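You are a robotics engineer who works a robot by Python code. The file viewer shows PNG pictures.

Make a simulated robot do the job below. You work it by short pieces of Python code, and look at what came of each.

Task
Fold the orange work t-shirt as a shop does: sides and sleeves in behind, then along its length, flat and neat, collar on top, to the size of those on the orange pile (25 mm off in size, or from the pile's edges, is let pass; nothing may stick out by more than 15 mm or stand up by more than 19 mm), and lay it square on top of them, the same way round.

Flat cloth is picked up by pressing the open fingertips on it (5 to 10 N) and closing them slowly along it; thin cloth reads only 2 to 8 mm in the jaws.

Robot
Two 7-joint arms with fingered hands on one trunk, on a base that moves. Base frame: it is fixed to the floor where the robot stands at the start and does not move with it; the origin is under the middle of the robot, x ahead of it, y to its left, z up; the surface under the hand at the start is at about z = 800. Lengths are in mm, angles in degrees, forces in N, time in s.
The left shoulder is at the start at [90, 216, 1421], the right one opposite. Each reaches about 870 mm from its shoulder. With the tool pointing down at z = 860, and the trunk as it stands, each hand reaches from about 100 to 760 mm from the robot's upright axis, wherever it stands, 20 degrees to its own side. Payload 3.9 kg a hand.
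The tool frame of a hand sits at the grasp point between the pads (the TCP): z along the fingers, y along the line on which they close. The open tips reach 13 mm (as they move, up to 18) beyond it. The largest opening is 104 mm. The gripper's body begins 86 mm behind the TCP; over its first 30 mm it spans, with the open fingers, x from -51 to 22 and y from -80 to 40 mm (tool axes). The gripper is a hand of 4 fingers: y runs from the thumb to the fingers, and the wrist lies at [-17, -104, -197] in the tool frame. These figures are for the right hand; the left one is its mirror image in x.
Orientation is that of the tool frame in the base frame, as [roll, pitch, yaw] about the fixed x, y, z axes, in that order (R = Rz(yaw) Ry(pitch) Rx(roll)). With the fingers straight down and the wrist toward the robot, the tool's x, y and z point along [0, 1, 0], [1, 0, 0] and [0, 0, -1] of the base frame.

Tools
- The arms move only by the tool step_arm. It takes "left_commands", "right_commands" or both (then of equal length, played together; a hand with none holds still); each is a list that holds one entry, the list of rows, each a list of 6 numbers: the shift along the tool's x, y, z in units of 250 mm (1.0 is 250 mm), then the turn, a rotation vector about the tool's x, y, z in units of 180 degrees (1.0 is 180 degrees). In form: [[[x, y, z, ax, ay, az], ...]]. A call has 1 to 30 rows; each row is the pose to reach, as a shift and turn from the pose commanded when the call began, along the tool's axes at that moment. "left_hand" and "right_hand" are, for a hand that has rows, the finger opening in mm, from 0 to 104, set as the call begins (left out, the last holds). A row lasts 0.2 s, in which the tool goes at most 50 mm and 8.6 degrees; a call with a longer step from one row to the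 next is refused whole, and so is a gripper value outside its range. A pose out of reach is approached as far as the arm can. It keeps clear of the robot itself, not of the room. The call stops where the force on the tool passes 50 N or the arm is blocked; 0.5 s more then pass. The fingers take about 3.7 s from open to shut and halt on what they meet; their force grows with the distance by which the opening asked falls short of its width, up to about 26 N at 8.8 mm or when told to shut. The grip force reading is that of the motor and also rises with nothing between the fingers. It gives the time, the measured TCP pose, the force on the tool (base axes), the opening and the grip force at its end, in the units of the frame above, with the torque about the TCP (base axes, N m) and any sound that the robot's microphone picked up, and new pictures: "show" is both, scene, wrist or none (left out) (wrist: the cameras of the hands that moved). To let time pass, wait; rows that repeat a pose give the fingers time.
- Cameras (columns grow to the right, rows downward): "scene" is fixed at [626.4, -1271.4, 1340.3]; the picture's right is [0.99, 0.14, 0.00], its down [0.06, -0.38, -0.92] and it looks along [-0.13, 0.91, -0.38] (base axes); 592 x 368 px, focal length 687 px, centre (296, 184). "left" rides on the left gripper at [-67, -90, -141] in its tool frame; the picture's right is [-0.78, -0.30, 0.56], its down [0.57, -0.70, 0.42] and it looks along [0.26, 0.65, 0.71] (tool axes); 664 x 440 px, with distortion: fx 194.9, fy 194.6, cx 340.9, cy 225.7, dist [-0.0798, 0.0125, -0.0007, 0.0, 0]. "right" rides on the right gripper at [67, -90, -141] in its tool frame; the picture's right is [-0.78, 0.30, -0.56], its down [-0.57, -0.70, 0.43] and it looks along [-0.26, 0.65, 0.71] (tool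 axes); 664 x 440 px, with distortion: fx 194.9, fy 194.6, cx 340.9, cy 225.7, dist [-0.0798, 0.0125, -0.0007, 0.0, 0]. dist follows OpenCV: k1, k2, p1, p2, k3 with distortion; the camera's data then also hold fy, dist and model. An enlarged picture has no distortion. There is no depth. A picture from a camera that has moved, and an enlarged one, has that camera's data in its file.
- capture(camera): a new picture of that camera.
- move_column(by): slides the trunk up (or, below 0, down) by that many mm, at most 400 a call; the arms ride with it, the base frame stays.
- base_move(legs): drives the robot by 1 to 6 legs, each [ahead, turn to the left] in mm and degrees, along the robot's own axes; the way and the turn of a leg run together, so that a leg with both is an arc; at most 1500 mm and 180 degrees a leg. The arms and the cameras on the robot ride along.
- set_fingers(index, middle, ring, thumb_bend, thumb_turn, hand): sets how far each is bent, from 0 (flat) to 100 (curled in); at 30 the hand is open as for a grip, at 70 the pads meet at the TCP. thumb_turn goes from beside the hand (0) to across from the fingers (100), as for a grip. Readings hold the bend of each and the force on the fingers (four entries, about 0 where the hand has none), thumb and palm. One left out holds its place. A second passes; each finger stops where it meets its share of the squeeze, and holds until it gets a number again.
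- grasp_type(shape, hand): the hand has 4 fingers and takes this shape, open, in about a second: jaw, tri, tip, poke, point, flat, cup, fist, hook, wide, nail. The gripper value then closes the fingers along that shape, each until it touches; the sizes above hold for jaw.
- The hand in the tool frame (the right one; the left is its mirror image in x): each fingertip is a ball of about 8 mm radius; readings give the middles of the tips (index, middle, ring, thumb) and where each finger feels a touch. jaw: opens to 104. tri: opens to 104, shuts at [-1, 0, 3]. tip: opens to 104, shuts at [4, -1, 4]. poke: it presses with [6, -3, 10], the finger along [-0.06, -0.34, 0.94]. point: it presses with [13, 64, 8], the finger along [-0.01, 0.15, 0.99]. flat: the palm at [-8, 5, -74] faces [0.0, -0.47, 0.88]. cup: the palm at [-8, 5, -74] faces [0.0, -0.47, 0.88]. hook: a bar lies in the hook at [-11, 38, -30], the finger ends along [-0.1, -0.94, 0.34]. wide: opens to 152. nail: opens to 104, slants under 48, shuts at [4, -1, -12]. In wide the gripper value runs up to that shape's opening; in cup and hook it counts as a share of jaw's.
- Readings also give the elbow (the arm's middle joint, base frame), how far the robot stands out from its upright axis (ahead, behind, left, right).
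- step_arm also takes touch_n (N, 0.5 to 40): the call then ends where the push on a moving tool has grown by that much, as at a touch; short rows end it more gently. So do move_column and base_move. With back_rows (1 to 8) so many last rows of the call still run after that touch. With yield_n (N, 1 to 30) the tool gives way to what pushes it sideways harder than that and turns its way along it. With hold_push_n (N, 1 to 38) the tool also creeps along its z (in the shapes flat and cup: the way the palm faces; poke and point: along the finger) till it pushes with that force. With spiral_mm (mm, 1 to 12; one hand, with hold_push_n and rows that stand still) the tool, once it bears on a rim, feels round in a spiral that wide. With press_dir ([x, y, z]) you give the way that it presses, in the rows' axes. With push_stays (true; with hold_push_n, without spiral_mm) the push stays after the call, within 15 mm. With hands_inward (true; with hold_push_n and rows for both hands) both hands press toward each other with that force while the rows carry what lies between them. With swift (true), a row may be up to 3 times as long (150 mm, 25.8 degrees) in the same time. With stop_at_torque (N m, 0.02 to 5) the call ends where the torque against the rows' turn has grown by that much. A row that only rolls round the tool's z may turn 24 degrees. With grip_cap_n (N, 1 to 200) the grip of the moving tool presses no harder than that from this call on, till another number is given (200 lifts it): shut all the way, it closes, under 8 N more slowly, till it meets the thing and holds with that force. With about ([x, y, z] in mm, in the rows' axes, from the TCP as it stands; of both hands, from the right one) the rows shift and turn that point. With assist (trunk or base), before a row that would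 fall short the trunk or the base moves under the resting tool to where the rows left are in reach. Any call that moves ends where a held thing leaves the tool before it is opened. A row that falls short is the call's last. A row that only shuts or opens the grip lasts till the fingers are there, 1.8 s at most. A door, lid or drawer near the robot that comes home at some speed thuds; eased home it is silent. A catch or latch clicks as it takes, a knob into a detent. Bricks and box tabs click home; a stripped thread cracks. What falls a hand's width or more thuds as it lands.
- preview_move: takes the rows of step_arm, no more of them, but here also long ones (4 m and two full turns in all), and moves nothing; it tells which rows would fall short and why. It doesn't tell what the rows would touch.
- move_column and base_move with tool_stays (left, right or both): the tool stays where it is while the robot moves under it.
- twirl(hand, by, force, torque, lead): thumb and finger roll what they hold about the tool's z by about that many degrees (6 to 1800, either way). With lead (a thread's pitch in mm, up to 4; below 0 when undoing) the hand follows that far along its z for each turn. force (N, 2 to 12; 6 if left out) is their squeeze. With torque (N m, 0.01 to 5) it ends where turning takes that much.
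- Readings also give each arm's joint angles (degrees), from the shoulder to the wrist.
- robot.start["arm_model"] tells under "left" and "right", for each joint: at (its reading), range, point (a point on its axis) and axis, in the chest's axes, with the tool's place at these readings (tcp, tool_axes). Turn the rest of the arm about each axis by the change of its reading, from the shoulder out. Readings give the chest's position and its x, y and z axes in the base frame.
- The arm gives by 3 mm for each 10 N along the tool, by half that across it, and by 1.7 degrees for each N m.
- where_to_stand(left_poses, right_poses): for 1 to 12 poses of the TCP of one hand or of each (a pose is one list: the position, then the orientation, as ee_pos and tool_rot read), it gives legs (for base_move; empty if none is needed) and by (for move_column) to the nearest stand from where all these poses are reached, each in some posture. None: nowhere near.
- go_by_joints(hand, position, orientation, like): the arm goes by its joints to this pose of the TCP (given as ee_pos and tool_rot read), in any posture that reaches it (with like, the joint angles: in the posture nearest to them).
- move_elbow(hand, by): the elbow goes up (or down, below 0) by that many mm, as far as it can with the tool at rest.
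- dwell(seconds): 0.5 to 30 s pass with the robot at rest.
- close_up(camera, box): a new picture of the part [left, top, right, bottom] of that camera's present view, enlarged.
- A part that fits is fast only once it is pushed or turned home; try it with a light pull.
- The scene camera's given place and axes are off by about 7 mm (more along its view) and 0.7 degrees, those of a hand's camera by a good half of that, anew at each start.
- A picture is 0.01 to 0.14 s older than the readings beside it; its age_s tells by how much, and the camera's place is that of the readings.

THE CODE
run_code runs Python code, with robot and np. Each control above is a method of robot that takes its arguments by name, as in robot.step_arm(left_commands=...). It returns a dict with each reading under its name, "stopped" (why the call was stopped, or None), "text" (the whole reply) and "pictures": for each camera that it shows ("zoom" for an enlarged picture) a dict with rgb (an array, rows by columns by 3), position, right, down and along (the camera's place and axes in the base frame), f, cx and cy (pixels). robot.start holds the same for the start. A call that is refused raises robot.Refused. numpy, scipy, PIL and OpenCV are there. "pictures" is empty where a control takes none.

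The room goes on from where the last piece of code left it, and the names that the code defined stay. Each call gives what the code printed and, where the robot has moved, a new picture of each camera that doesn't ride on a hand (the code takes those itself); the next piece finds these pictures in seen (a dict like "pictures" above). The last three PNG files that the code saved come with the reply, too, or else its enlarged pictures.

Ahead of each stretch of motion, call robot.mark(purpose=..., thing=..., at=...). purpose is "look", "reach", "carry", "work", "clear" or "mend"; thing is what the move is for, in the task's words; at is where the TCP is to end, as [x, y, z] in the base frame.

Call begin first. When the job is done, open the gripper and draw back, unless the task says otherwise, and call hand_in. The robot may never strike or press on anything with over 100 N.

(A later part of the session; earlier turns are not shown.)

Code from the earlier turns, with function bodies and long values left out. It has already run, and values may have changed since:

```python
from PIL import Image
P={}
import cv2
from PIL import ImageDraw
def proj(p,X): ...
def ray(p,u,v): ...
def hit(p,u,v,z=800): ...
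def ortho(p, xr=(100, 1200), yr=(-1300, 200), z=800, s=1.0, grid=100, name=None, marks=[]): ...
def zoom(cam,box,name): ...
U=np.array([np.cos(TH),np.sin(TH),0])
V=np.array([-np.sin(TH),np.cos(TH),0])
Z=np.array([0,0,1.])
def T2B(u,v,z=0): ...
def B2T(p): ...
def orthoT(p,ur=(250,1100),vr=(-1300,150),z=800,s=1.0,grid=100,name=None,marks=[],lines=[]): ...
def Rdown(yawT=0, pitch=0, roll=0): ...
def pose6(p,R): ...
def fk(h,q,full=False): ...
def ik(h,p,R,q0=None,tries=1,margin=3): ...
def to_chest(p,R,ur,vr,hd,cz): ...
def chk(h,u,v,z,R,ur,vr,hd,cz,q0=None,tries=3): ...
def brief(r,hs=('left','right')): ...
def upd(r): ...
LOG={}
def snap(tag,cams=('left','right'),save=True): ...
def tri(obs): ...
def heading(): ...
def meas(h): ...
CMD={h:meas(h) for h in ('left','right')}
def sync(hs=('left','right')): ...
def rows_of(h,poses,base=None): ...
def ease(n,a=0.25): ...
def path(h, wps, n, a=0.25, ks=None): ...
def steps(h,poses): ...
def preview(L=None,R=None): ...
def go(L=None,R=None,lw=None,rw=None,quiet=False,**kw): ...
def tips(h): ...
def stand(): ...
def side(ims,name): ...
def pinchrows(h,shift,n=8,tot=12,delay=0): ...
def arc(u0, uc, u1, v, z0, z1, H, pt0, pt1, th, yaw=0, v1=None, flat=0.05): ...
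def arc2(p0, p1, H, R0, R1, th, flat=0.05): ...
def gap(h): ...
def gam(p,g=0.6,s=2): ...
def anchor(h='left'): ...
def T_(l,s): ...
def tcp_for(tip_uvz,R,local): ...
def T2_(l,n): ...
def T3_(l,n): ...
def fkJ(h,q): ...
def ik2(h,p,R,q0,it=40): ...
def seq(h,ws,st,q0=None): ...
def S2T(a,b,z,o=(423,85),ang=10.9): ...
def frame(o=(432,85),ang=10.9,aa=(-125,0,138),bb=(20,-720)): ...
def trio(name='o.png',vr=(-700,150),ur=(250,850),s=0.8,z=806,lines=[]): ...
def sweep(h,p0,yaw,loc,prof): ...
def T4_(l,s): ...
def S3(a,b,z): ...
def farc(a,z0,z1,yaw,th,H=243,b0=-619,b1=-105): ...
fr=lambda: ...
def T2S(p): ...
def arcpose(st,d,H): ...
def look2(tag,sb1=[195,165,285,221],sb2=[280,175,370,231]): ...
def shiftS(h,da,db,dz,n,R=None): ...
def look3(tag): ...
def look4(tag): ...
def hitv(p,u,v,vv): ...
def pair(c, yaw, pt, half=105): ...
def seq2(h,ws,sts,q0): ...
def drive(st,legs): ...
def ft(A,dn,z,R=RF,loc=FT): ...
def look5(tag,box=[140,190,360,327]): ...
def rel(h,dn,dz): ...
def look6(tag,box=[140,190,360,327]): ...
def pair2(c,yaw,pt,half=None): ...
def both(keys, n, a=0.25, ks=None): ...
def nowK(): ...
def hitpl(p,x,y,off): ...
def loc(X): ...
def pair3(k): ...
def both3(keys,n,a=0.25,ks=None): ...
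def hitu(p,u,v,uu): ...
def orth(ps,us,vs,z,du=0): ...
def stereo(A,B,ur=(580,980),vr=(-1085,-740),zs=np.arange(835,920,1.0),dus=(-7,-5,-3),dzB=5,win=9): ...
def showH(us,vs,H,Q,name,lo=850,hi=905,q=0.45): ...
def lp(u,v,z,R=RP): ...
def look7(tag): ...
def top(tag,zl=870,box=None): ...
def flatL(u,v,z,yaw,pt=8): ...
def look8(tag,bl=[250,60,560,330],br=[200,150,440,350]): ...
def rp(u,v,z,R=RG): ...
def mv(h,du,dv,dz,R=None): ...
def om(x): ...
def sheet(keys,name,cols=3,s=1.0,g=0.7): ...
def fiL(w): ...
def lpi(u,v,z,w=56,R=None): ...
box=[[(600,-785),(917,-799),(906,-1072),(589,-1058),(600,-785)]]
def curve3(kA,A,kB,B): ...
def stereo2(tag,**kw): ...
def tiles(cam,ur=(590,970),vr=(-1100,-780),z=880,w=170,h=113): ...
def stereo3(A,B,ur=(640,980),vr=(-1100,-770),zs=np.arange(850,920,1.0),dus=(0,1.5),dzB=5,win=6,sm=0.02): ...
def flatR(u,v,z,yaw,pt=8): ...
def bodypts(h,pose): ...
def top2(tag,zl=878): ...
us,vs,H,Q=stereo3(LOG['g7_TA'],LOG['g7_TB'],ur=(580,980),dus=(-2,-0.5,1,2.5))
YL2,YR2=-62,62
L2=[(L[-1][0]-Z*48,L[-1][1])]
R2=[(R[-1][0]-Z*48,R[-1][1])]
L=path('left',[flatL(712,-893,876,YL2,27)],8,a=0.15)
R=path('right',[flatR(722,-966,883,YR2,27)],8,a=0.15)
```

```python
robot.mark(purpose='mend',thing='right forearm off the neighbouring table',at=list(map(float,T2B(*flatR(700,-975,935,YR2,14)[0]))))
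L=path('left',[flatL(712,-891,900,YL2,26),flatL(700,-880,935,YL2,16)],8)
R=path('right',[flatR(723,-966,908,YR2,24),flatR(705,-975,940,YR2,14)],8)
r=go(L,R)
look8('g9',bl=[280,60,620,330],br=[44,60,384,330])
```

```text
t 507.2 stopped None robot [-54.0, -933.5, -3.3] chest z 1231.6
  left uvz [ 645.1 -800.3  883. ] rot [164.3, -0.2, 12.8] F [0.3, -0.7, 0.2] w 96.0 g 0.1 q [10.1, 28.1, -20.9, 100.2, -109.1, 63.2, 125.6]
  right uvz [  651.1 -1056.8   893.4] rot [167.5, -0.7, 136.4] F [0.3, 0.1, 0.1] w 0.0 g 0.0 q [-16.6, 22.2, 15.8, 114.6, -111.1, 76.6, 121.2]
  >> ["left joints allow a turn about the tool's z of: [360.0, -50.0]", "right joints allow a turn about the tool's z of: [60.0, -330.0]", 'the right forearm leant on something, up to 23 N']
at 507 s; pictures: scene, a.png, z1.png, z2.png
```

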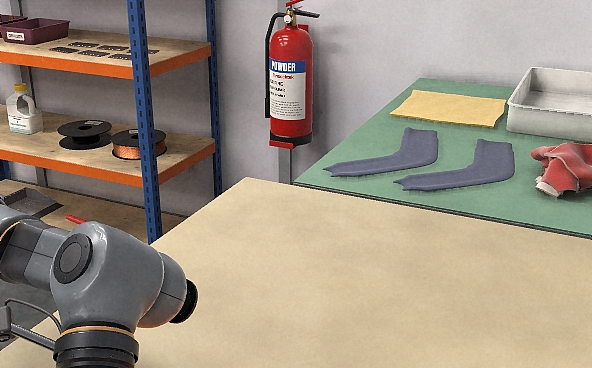

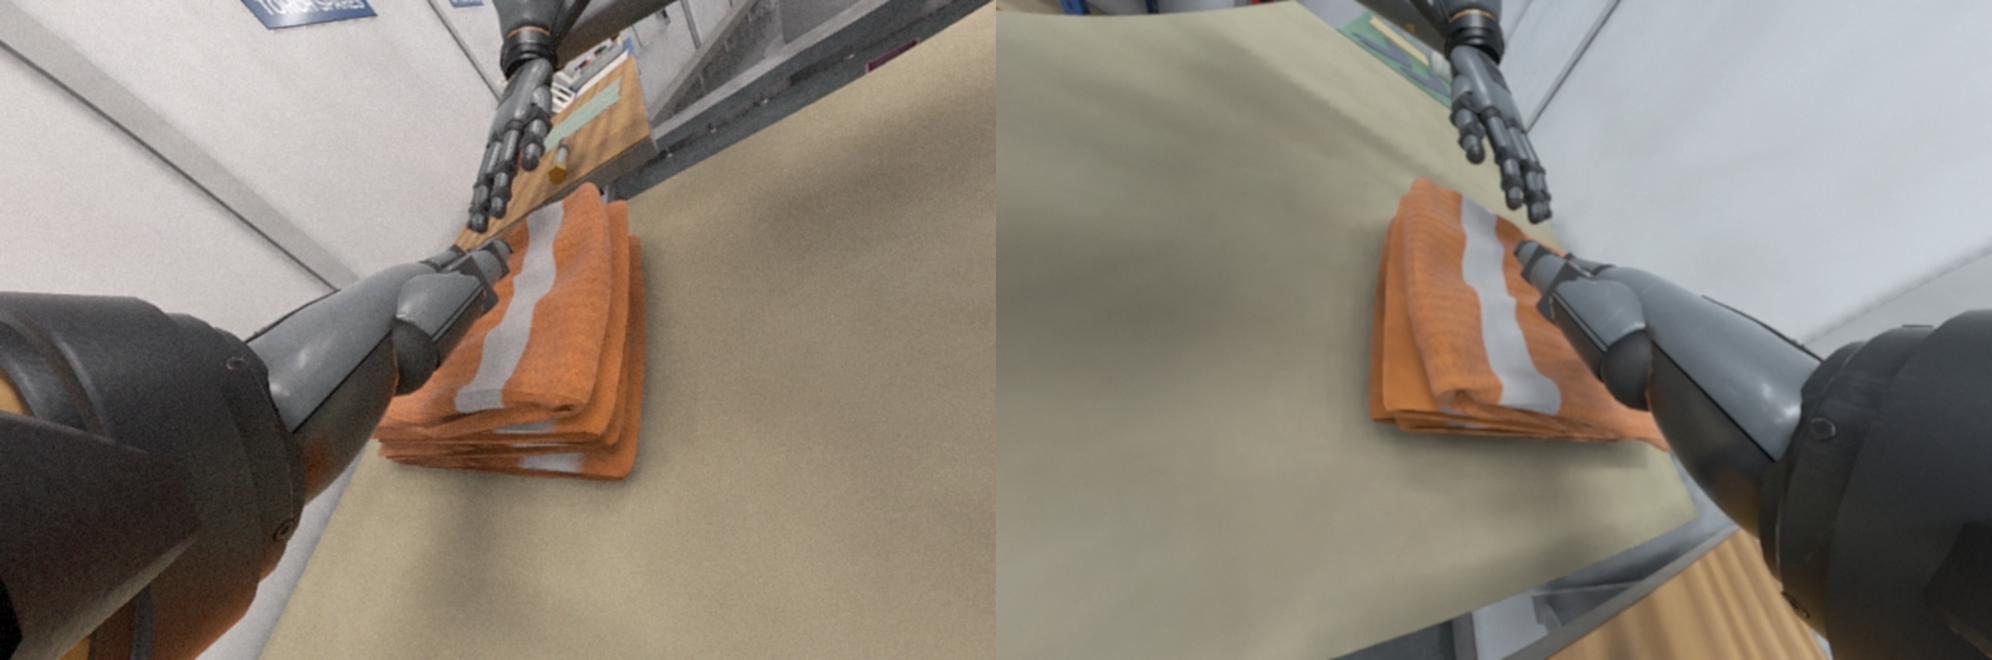

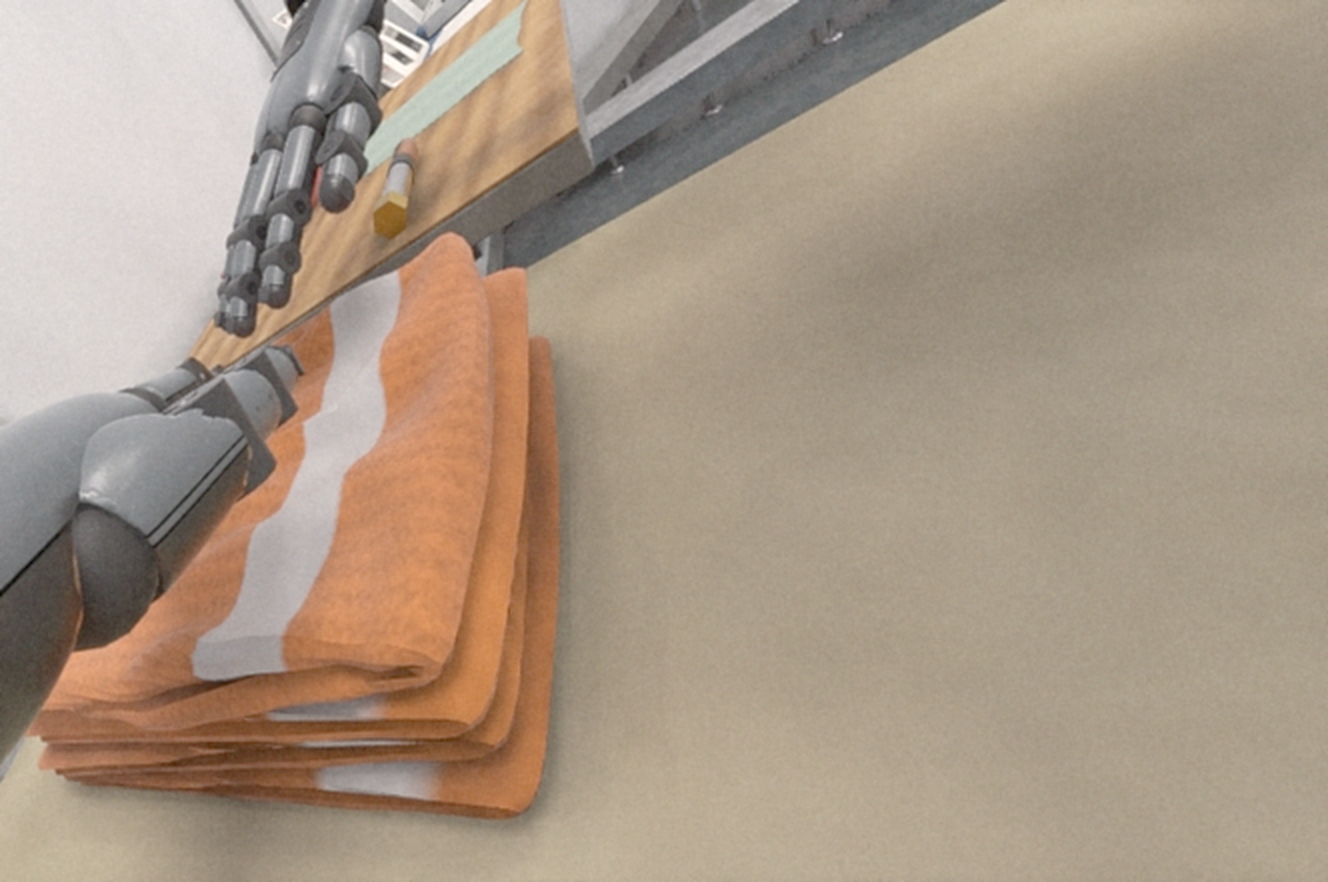

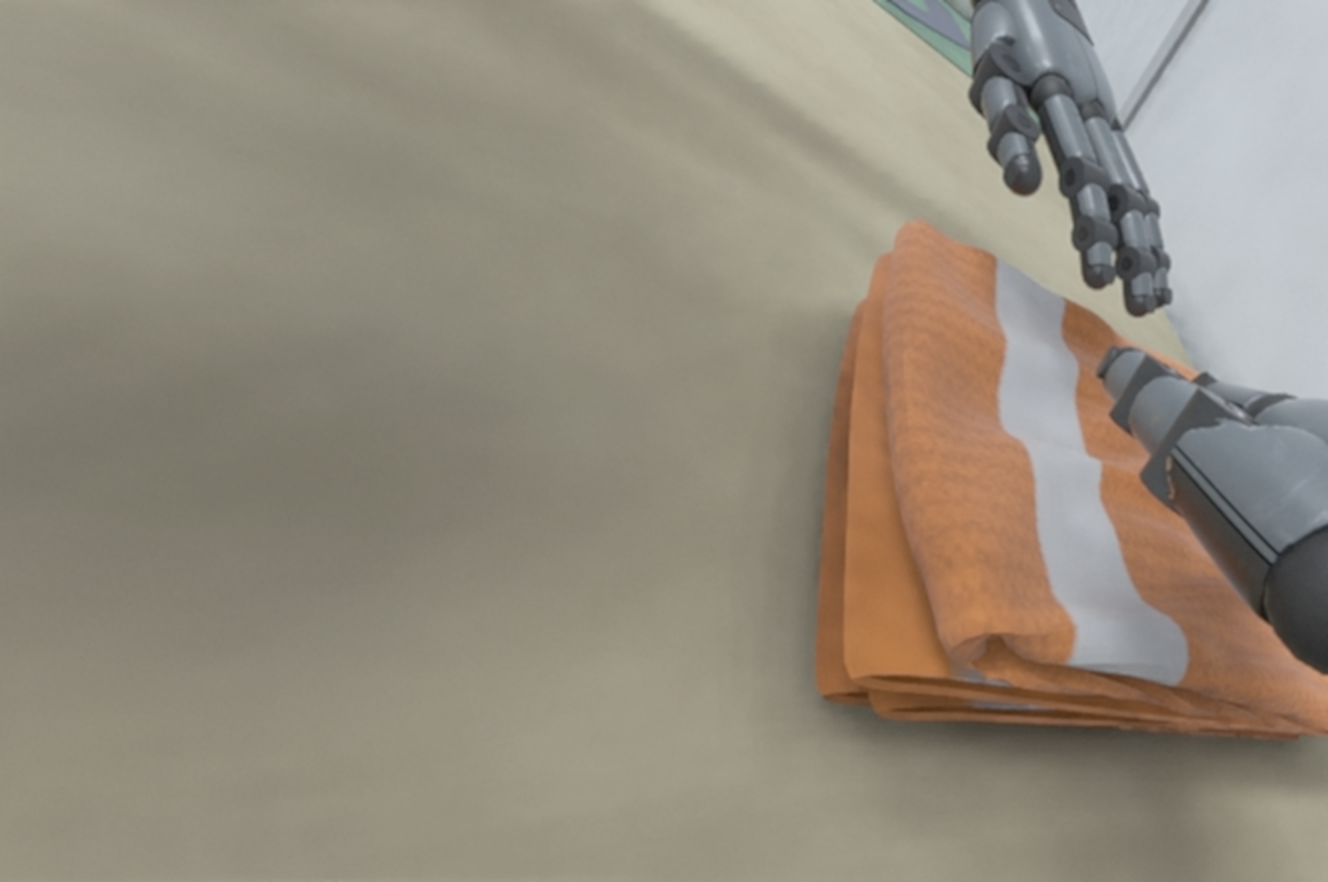

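```python
print(tri([('g9_l',450/2,234/2),('g9_r',985/2,632/2)]))
print(tri([('g9_l',410/2,650/2),('g9_r',915/2,222/2)]))
print(tri([('g9_l',526/2,269/2),('g9_r',850/2,675/2)]),'pile right corner')
print(tri([('g9_l',478/2,722/2),('g9_r',880/2,255/2)]),'pile left corner')
print(tri([('g9_l',388/2,222/2),('g7_left',800/1.5,60/1.5)]),'brass')
TA=tiles('left',ur=(590,760)); TB=tiles('right',ur=(590,760))
us,vs,H,Q=stereo3(TA,TB,ur=(580,730),dus=(-4,-2,0,2,4,6))
showH(us,vs,H,Q,'z1.png',lo=860,hi=910,q=0.2)
```

```text
(array([  616.5, -1054.5,   886.7]), [2.7, 2.7])
(array([ 608.7, -796.4,  880.1]), [4.3, 4.3])
(array([  591. , -1051.6,   848. ]), [3.4, 3.4]) pile right corner
(array([ 601.8, -788.5,  850.4]), [3.5, 3.5]) pile left corner
(array([  701.9, -1242.6,   863.3]), [2.2, 2.2]) brass
[0.462, 0.471, 0.472, 0.491, 0.528, 0.546]
at 507 s; pictures: z1.png
```

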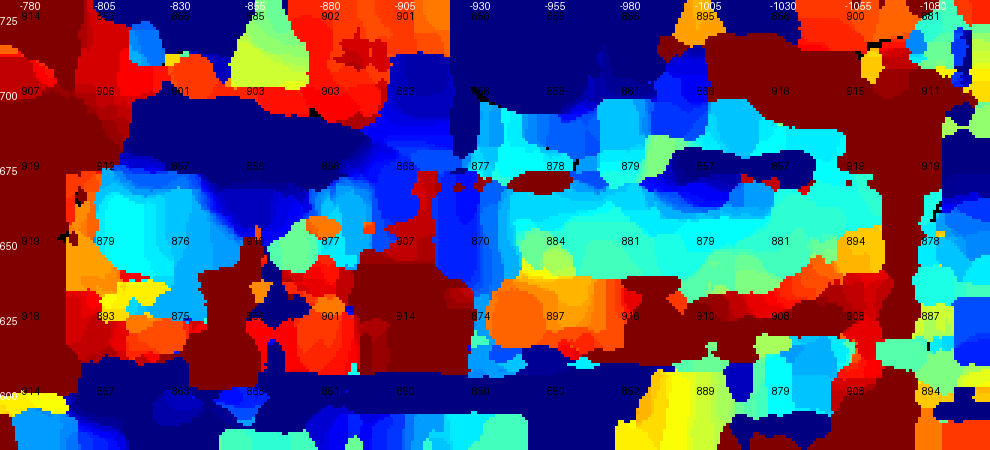

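```python
robot.mark(purpose='work',thing='orange work t-shirt: press the left shoulder, crease the right fold corner',at=list(map(float,T2B(*flatR(652,-1034,880,64,15)[0]))))
L=path('left',[flatL(820,-868,935,-54,20),flatL(922,-858,912,-45,25)],12)
R=path('right',[flatR(670,-1034,910,64,15)],12)
preview(L,R); print(bodypts('left',L[-1]),bodypts('right',R[-1]))
L2=[(L[-1][0]-Z*42,L[-1][1])]; R2=[(R[-1][0]-Z*32-U*18,R[-1][1])]
preview(L+L2,R+R2)
```

```text
L steps [23.8  2.4]
R steps [8.3 0.2]
every row is in reach
left fingertips at the last pose, as now bent (base frame): [[631.0, -1075.0, 907.0], [661.0, -1071.0, 907.0], [681.0, -1049.0, 907.0], [588.0, -1048.0, 911.0]]
right fingertips at the last pose, as now bent (base frame): [[345.0, -1164.0, 910.0], [373.0, -1174.0, 907.0], [388.0, -1200.0, 908.0], [298.0, -1182.0, 923.0]]
{'cam': array([ 705., -751.,  940.]), 'wrist': array([ 738., -666.,  985.]), 'idx': array([ 895., -873.,  908.]), 'mid': array([ 922., -858.,  912.]), 'ring': array([ 936., -831.,  908.]), 'thumb': array([ 845., -857.,  909.])} {'cam': array([  503., -1198.,   977.]), 'wrist': array([  566., -1260.,  1028.]), 'idx': array([  639., -1029.,   908.]), 'mid': array([  670., -1034.,   910.]), 'ring': array([  692., -1055.,   907.]), 'thumb': array([  597., -1059.,   917.])}
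L steps [42.   2.4]
R steps [36.7  0.2]
every row is in reach
left fingertips at the last pose, as now bent (base frame): [[631.0, -1075.0, 865.0], [661.0, -1071.0, 865.0], [681.0, -1049.0, 865.0], [588.0, -1048.0, 869.0]]
right fingertips at the last pose, as now bent (base frame): [[327.0, -1160.0, 878.0], [355.0, -1170.0, 875.0], [370.0, -1196.0, 876.0], [280.0, -1177.0, 891.0]]
at 507 s; pictures: scene
```

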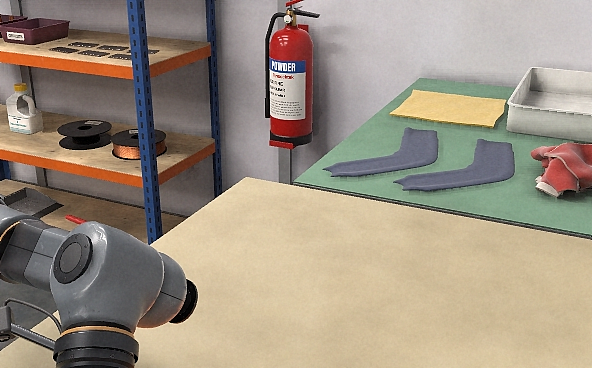

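```python
r=go(L,R)
L=path('left',[flatL(922,-858,877,-45,25)],7,a=0.15)
R=path('right',[flatR(668,-1034,884,64,15)],7,a=0.15)
r=go(L,R,touch_n=6)
print(tips('left'),tips('right'))
look8('h0',bl=[250,60,560,330],br=[104,120,414,330])
```

```text
t 510.0 stopped None robot [-54.0, -933.5, -3.3] chest z 1231.3
  left uvz [ 852.7 -803.2  844.4] rot [155.4, -0.3, 29.8] F [0.1, -0.4, 0.3] w 96.0 g 0.0 q [34.1, 11.4, -19.9, 52.0, -99.9, 41.4, 109.1]
  right uvz [  618.1 -1116.9   863.1] rot [166.4, -0.8, 138.6] F [0.5, 0.3, 0.2] w 0.0 g 0.0 q [-24.5, 22.5, 21.4, 110.5, -102.2, 77.7, 107.2]
  >> ["left joints allow a turn about the tool's z of: [40.0, -40.0]", "right joints allow a turn about the tool's z of: [70.0, -290.0]"]
t 511.9 stopped None robot [-54.0, -933.5, -3.3] chest z 1231.4
  left uvz [ 852.  -802.8  810.6] rot [155.3, -0.2, 29.8] F [0.2, -0.3, 3.0] w 96.0 g 0.1 q [34.2, 8.4, -18.2, 44.7, -96.0, 39.9, 99.9]
  right uvz [  615.7 -1117.1   837.8] rot [166.3, -0.8, 138.7] F [0.4, 0.1, 0.6] w 0.0 g 0.1 q [-25.2, 21.3, 19.9, 107.4, -102.6, 75.7, 103.3]
  >> ["left joints allow a turn about the tool's z of: [30.0, -20.0]", "right joints allow a turn about the tool's z of: [70.0, -340.0]"]
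[[ 893.9 -868.4  872.5]
 [ 921.7 -856.8  873.1]
 [ 934.5 -830.5  873.6]
 [ 845.2 -853.6  876.3]] [[  639.6 -1030.5   884.2]
 [  669.6 -1033.1   882.6]
 [  690.4 -1054.8   883.5]
 [  597.9 -1060.4   897.2]]
at 512 s; pictures: scene, a.png, z1.png, z2.png
```

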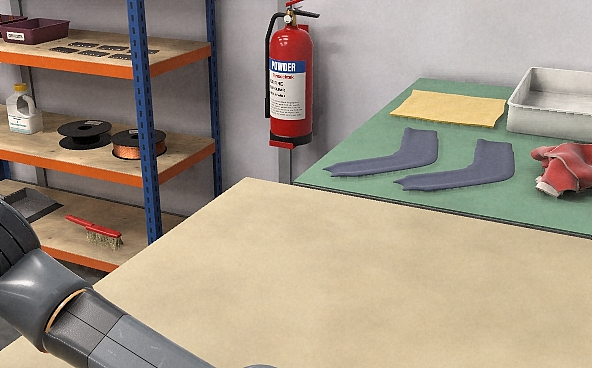

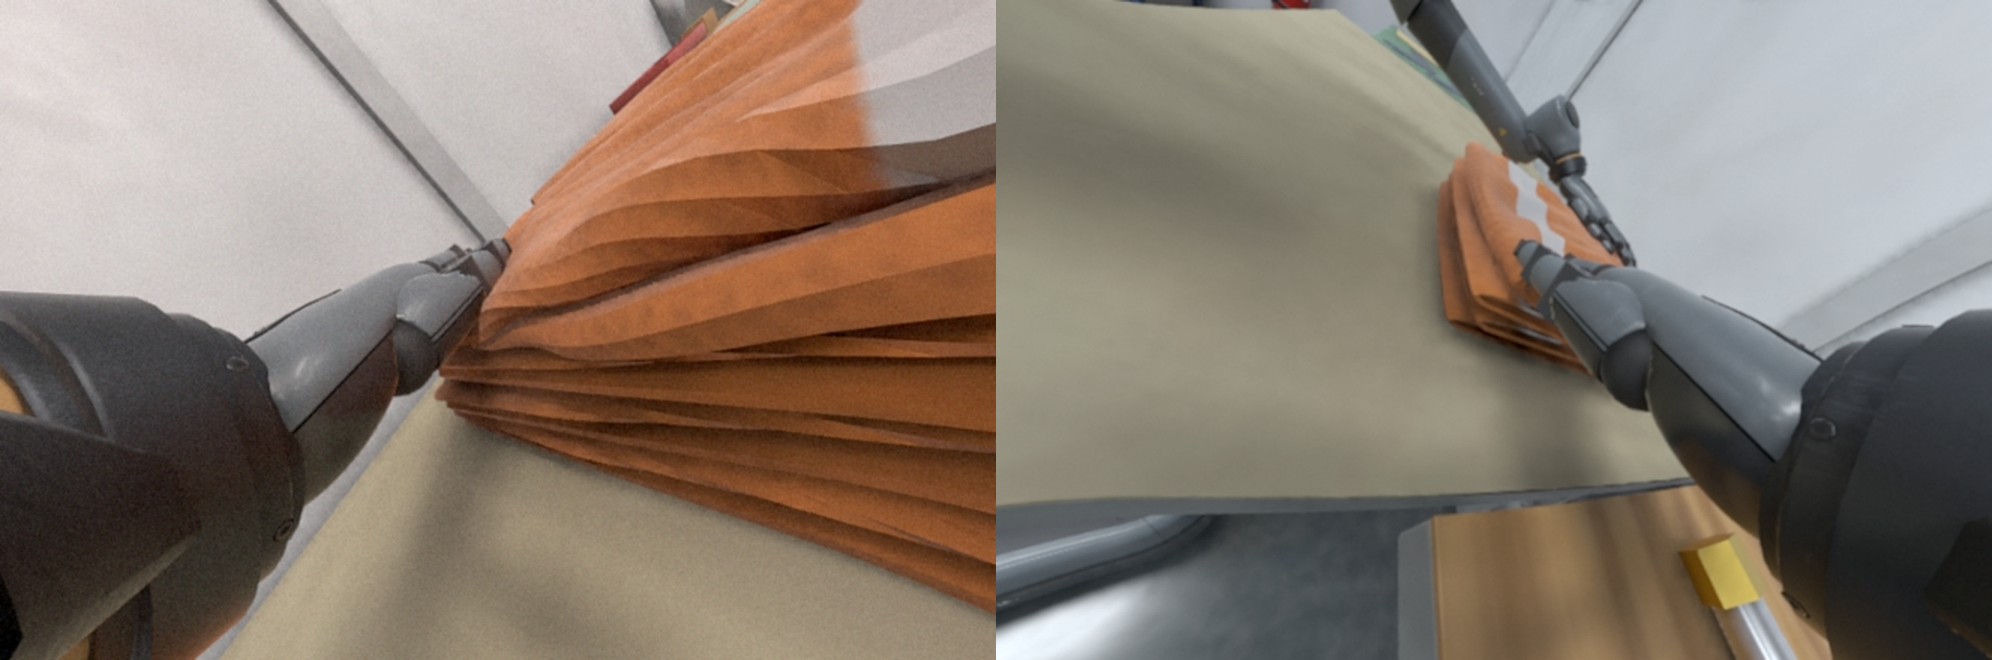

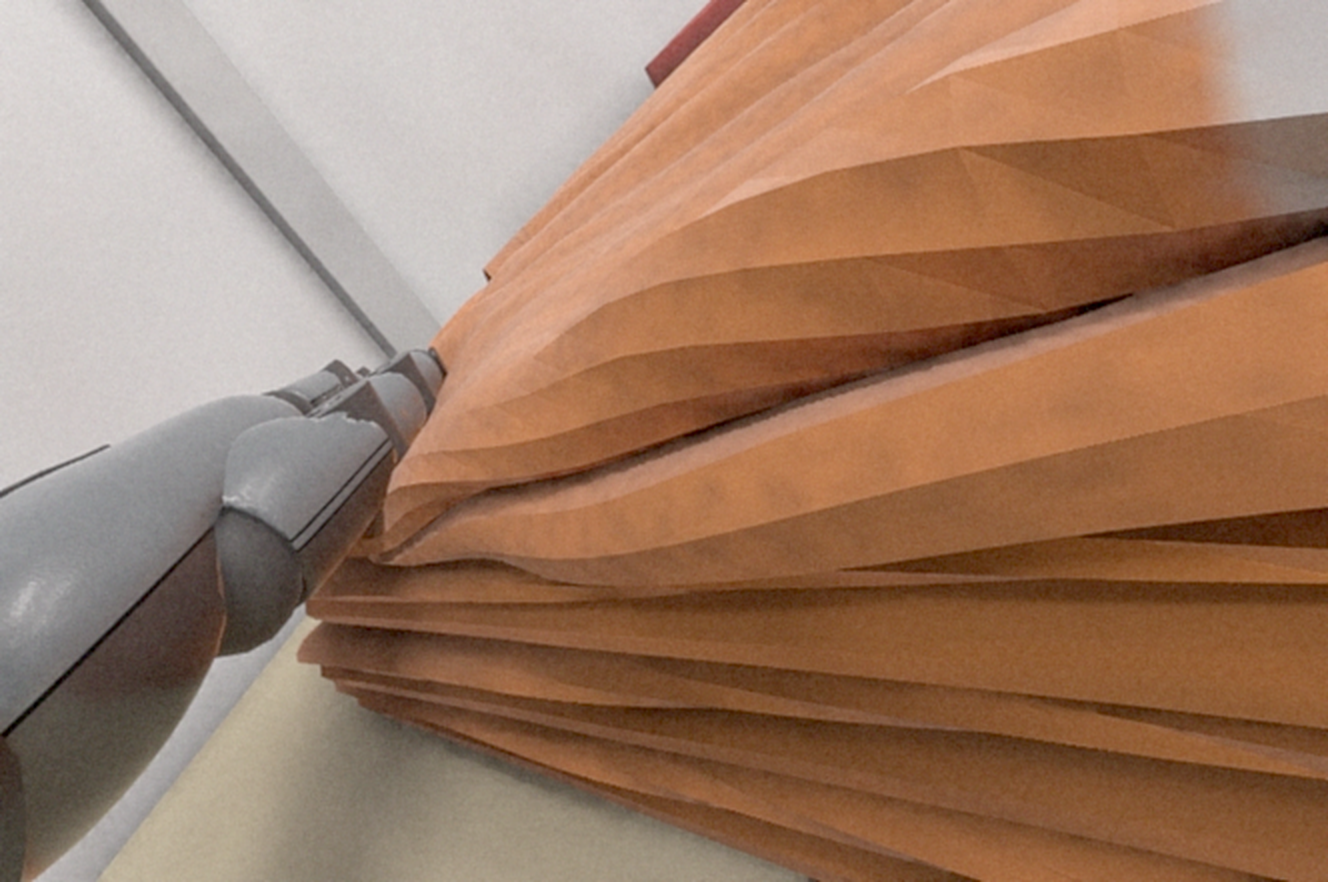

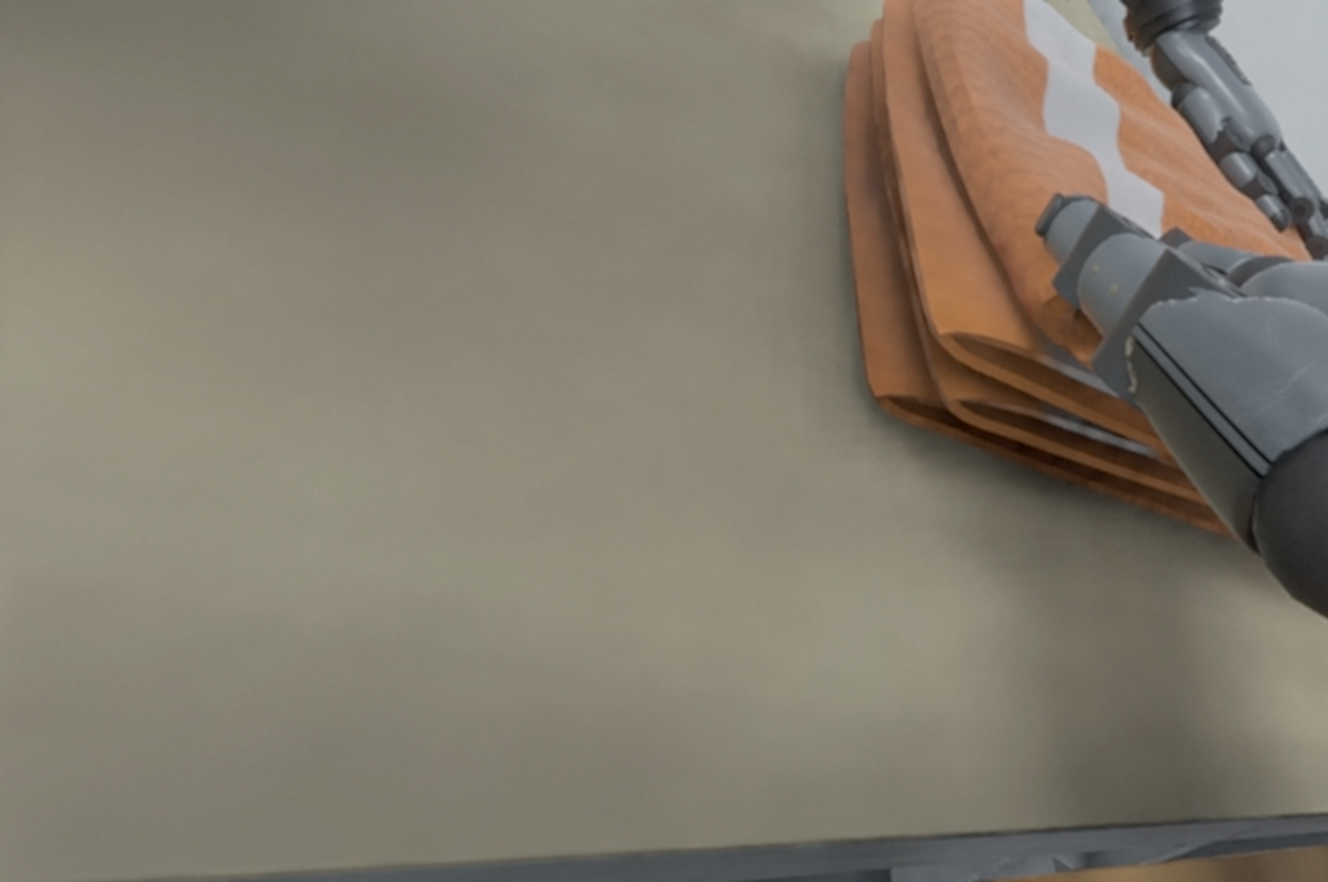

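```python
L=path('left',[mv('left',0,0,-3)],9)
R=path('right',[mv('right',-3,0,-2),mv('right',-17,0,-3)],9)
r=go(L,R)
print(tips('right'))
snap('h1',save=False)
L=[CMD['left']]*6
R=path('right',[mv('right',0,0,-3)],2); R=R+[R[-1]]*4
r=go(L,R,hold_push_n=7)
print(tips('right'))
look8('h2',br=[204,120,414,260])
```

```text
t 514.2 stopped None robot [-54.0, -933.5, -3.3] chest z 1231.5
  left uvz [ 852.  -803.1  807.9] rot [155.2, -0.2, 29.7] F [-0.8, -0.4, 3.3] w 0.0 g 0.1 q [34.3, 8.0, -17.9, 43.8, -95.4, 40.0, 98.6]
  right uvz [  598.6 -1117.2   834.9] rot [166.3, -0.8, 138.6] F [1.2, 0.1, 0.6] w 96.0 g 0.1 q [-28.1, 19.5, 20.4, 109.5, -102.8, 75.9, 101.9]
  >> ["left joints allow a turn about the tool's z of: [30.0, -20.0]", "right joints allow a turn about the tool's z of: [60.0, -270.0]"]
[[  621.8 -1031.4   882.4]
 [  652.4 -1034.4   878.2]
 [  673.4 -1055.    880.6]
 [  580.9 -1060.4   894.3]]
t 516.3 stopped None robot [-54.0, -933.5, -3.3] chest z 1231.4
  left uvz [ 851.8 -803.   805.4] rot [155.1, 0.0, 29.7] F [-0.5, -0.8, 5.7] w 0.0 g 0.0 q [34.4, 7.7, -17.6, 43.0, -94.8, 39.9, 97.6]
  right uvz [  598.4 -1117.9   828.6] rot [165.6, -0.8, 138.5] F [1.8, 0.5, 3.8] w 96.0 g 0.0 q [-28.2, 19.0, 20.2, 108.2, -102.1, 75.3, 100.2]
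  >> ["left joints allow a turn about the tool's z of: [30.0, -20.0]", "right joints allow a turn about the tool's z of: [60.0, -260.0]"]
[[  620.4 -1033.6   875.3]
 [  652.  -1035.4   875.3]
 [  672.7 -1056.7   874.3]
 [  580.5 -1061.8   888.5]]
at 516 s; pictures: scene, a.png, z1.png, z2.png
```

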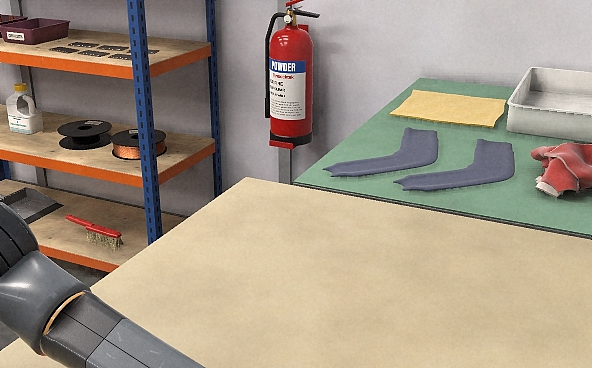

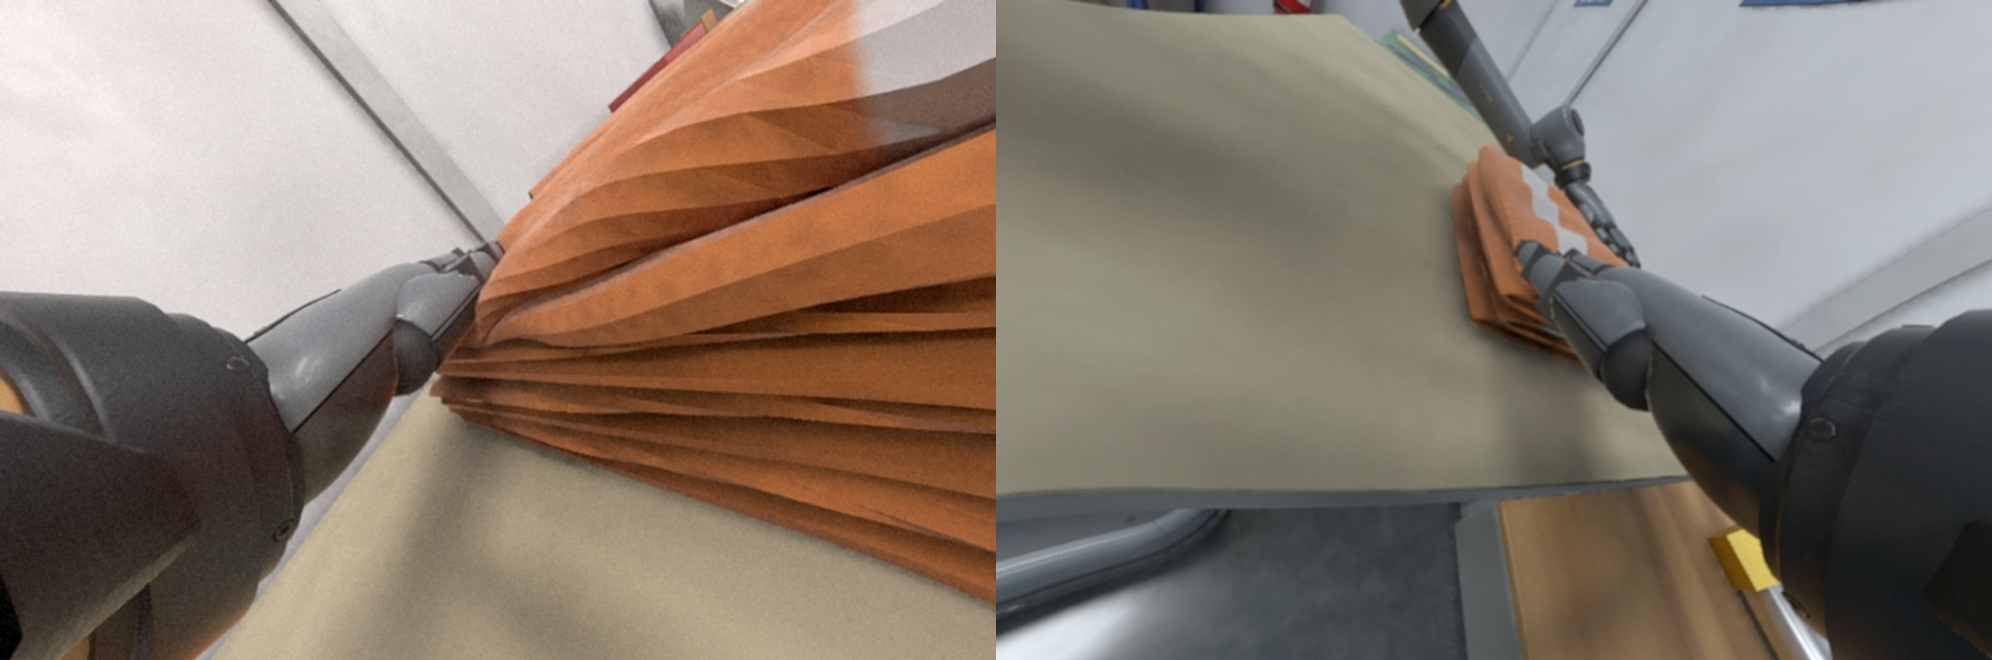

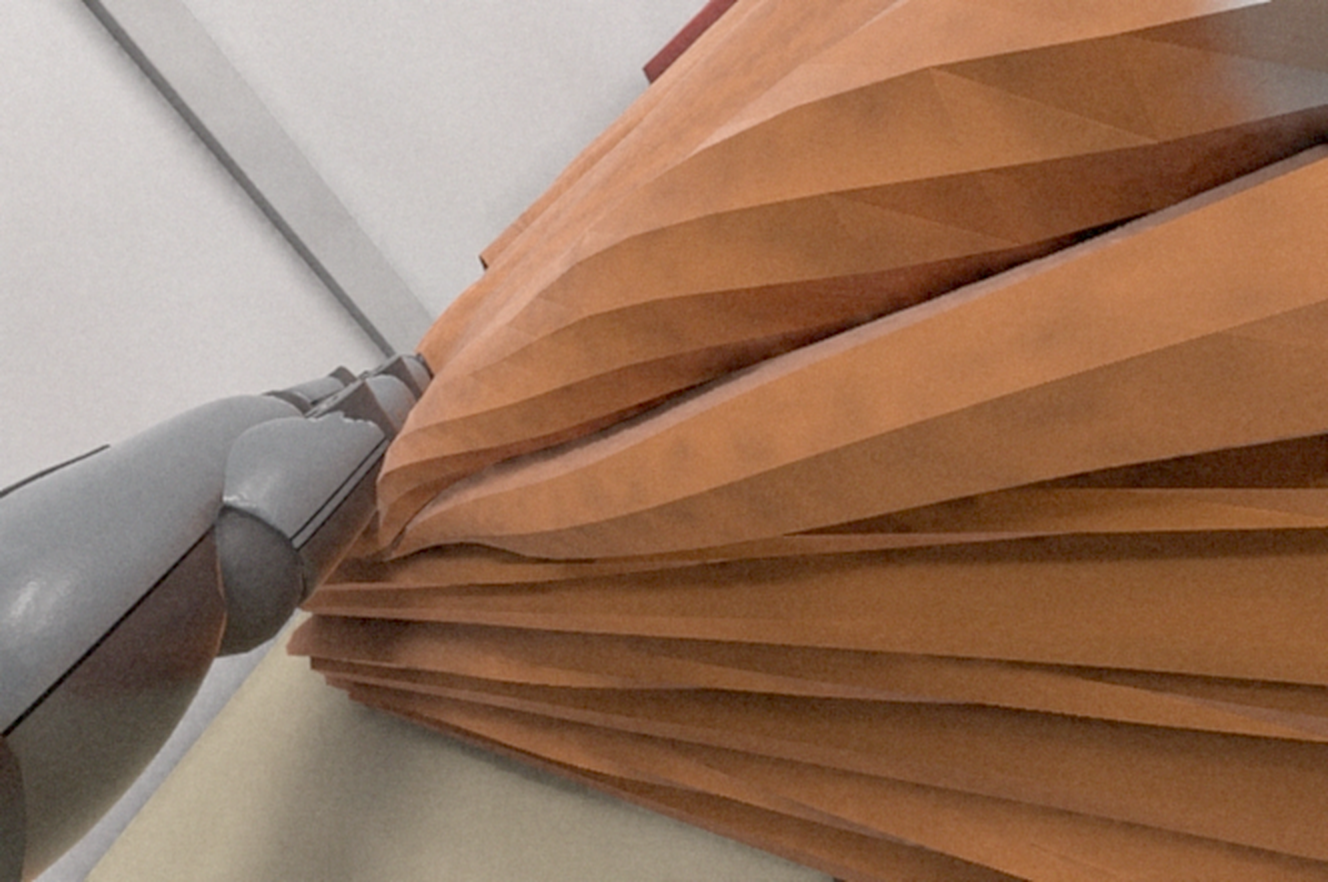

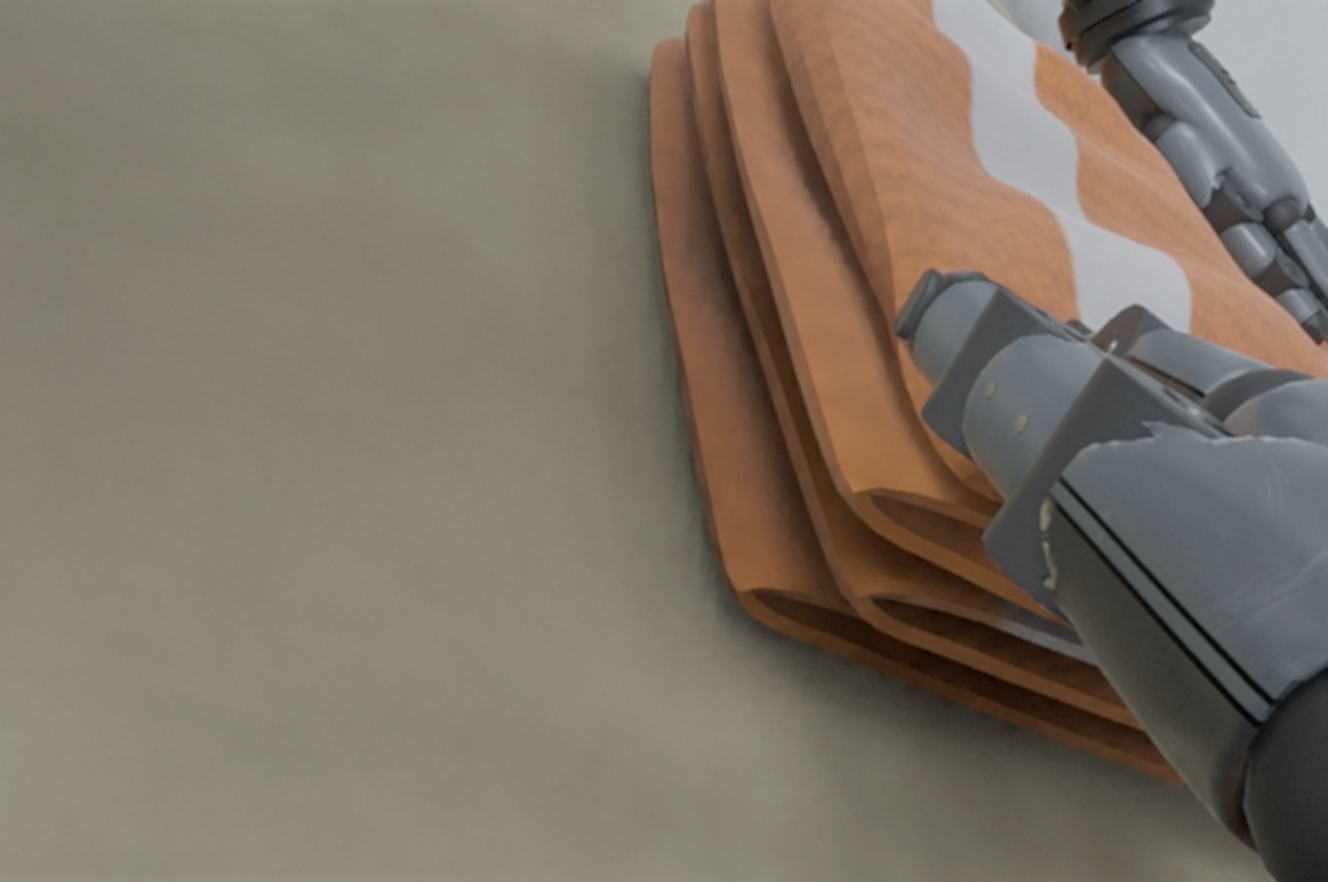

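```python
robot.mark(purpose='clear',thing='orange work t-shirt',at=list(map(float,T2B(715,-735,1020))))
L=path('left',[mv('left',0,0,35),((715,-735,1020),Rdown(-26,2))],15)
R=path('right',[mv('right',0,0,35),((715,-1125,1025),Rdown(26,2))],15)
preview(L,R); print(bodypts('left',L[-1]),bodypts('right',R[-1]))
```

```text
L steps [28.  3.]
R steps [22.5  4.1]
every row is in reach
left fingertips at the last pose, as now bent (base frame): [[554.0, -975.0, 1044.0], [580.0, -960.0, 1040.0], [592.0, -933.0, 1044.0], [511.0, -964.0, 1066.0]]
right fingertips at the last pose, as now bent (base frame): [[481.0, -1239.0, 1048.0], [498.0, -1263.0, 1044.0], [494.0, -1293.0, 1047.0], [438.0, -1222.0, 1070.0]]
{'cam': array([ 600., -754., 1158.]), 'wrist': array([ 623., -671., 1213.]), 'idx': array([ 793., -794., 1042.]), 'mid': array([ 814., -771., 1043.]), 'ring': array([ 818., -741., 1042.]), 'thumb': array([ 744., -797., 1062.])} {'cam': array([  600., -1106.,  1163.]), 'wrist': array([  623., -1189.,  1218.]), 'idx': array([  793., -1066.,  1047.]), 'mid': array([  814., -1089.,  1048.]), 'ring': array([  818., -1119.,  1047.]), 'thumb': array([  744., -1063.,  1067.])}
at 516 s; pictures: scene
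```

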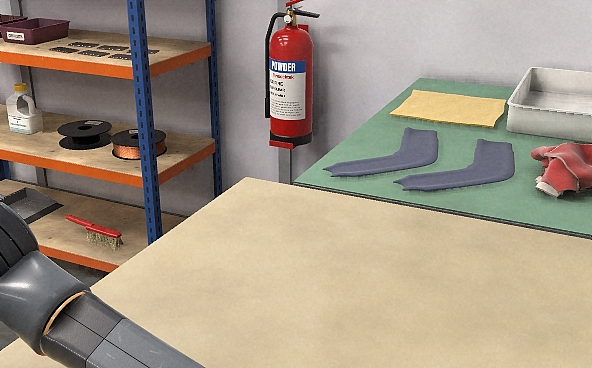

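```python
L=path('left',[mv('left',0,0,35),((712,-735,1015),Rdown(-29,3))],15)
R=path('right',[mv('right',0,0,35),((712,-1125,1020),Rdown(29,3))],15)
r=go(L,R)
top2('h3',zl=875)
def orthoM(ps,ur=(560,990),vr=(-1120,-750),z=875,s=2.6,grid=25,lines=[],g=0.8):
    us=np.arange(ur[1],ur[0],-1/s); vs=np.arange(vr[1],vr[0],-1/s); Vv,Uu=np.meshgrid(vs,us); W=Uu[...,None]*U+Vv[...,None]*V+Z*z
    o=np.zeros(Uu.shape+(3,),np.uint8)
    for p in ps:
        uv=proj(p,W).astype(np.float32); h,w=p['rgb'].shape[:2]; ok=(uv[...,0]>1)&(uv[...,0]<w-2)&(uv[...,1]>1)&(uv[...,1]<h-2)
        o=np.where(ok[...,None],cv2.remap(p['rgb'],uv[...,0],uv[...,1],cv2.INTER_CUBIC),o)
    o=(255*(o/255.)**g).astype(np.uint8)
    im=Image.fromarray(o); d=ImageDraw.Draw(im,'RGBA')
    for x in range(int(np.ceil(ur[0]/grid))*grid,int(ur[1])+1,grid):
        r=(ur[1]-x)*s; d.line([(0,r),(im.width,r)],fill=(0,255,255,60)); d.text((2,r+1),str(x),fill=(255,255,0,255))
    for y in range(int(np.ceil(vr[0]/grid))*grid,int(vr[1])+1,grid):
        c=(vr[1]-y)*s; d.line([(c,0),(c,im.height)],fill=(0,255,255,60)); d.text((c+2,2),str(y),fill=(255,255,0,255))
    for L in lines: d.line([((vr[1]-m[1])*s,(ur[1]-m[0])*s) for m in L],fill=(0,0,255,160))
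    return im
side([orthoM(LOG['h3_TA'],z=872,lines=box),orthoM(LOG['h3_TB'],z=877,lines=box)],'o.png')
```

```text
t 520.0 stopped None robot [-54.0, -933.5, -3.3] chest z 1232.1
  left uvz [ 712.6 -735.2 1011.2] rot [176.9, -0.2, 45.7] F [0.4, -0.4, -0.1] w 0.0 g 0.0 q [28.7, 29.3, -11.9, 106.8, -132.9, 84.1, 172.4]
  right uvz [  712.8 -1124.2  1016.6] rot [177.8, 0.6, 103.8] F [0.0, 1.0, 0.2] w 96.0 g 0.1 q [-1.5, 36.3, 25.5, 121.8, -126.0, 90.3, 166.8]
  >> ["left joints allow a turn about the tool's z of: [360.0, -10.0]", "right joints allow a turn about the tool's z of: [20.0, -350.0]"]
[ 593. -746. 1146.] [  597. -1112.  1153.]
at 520 s; pictures: scene, a.png, o.png
```

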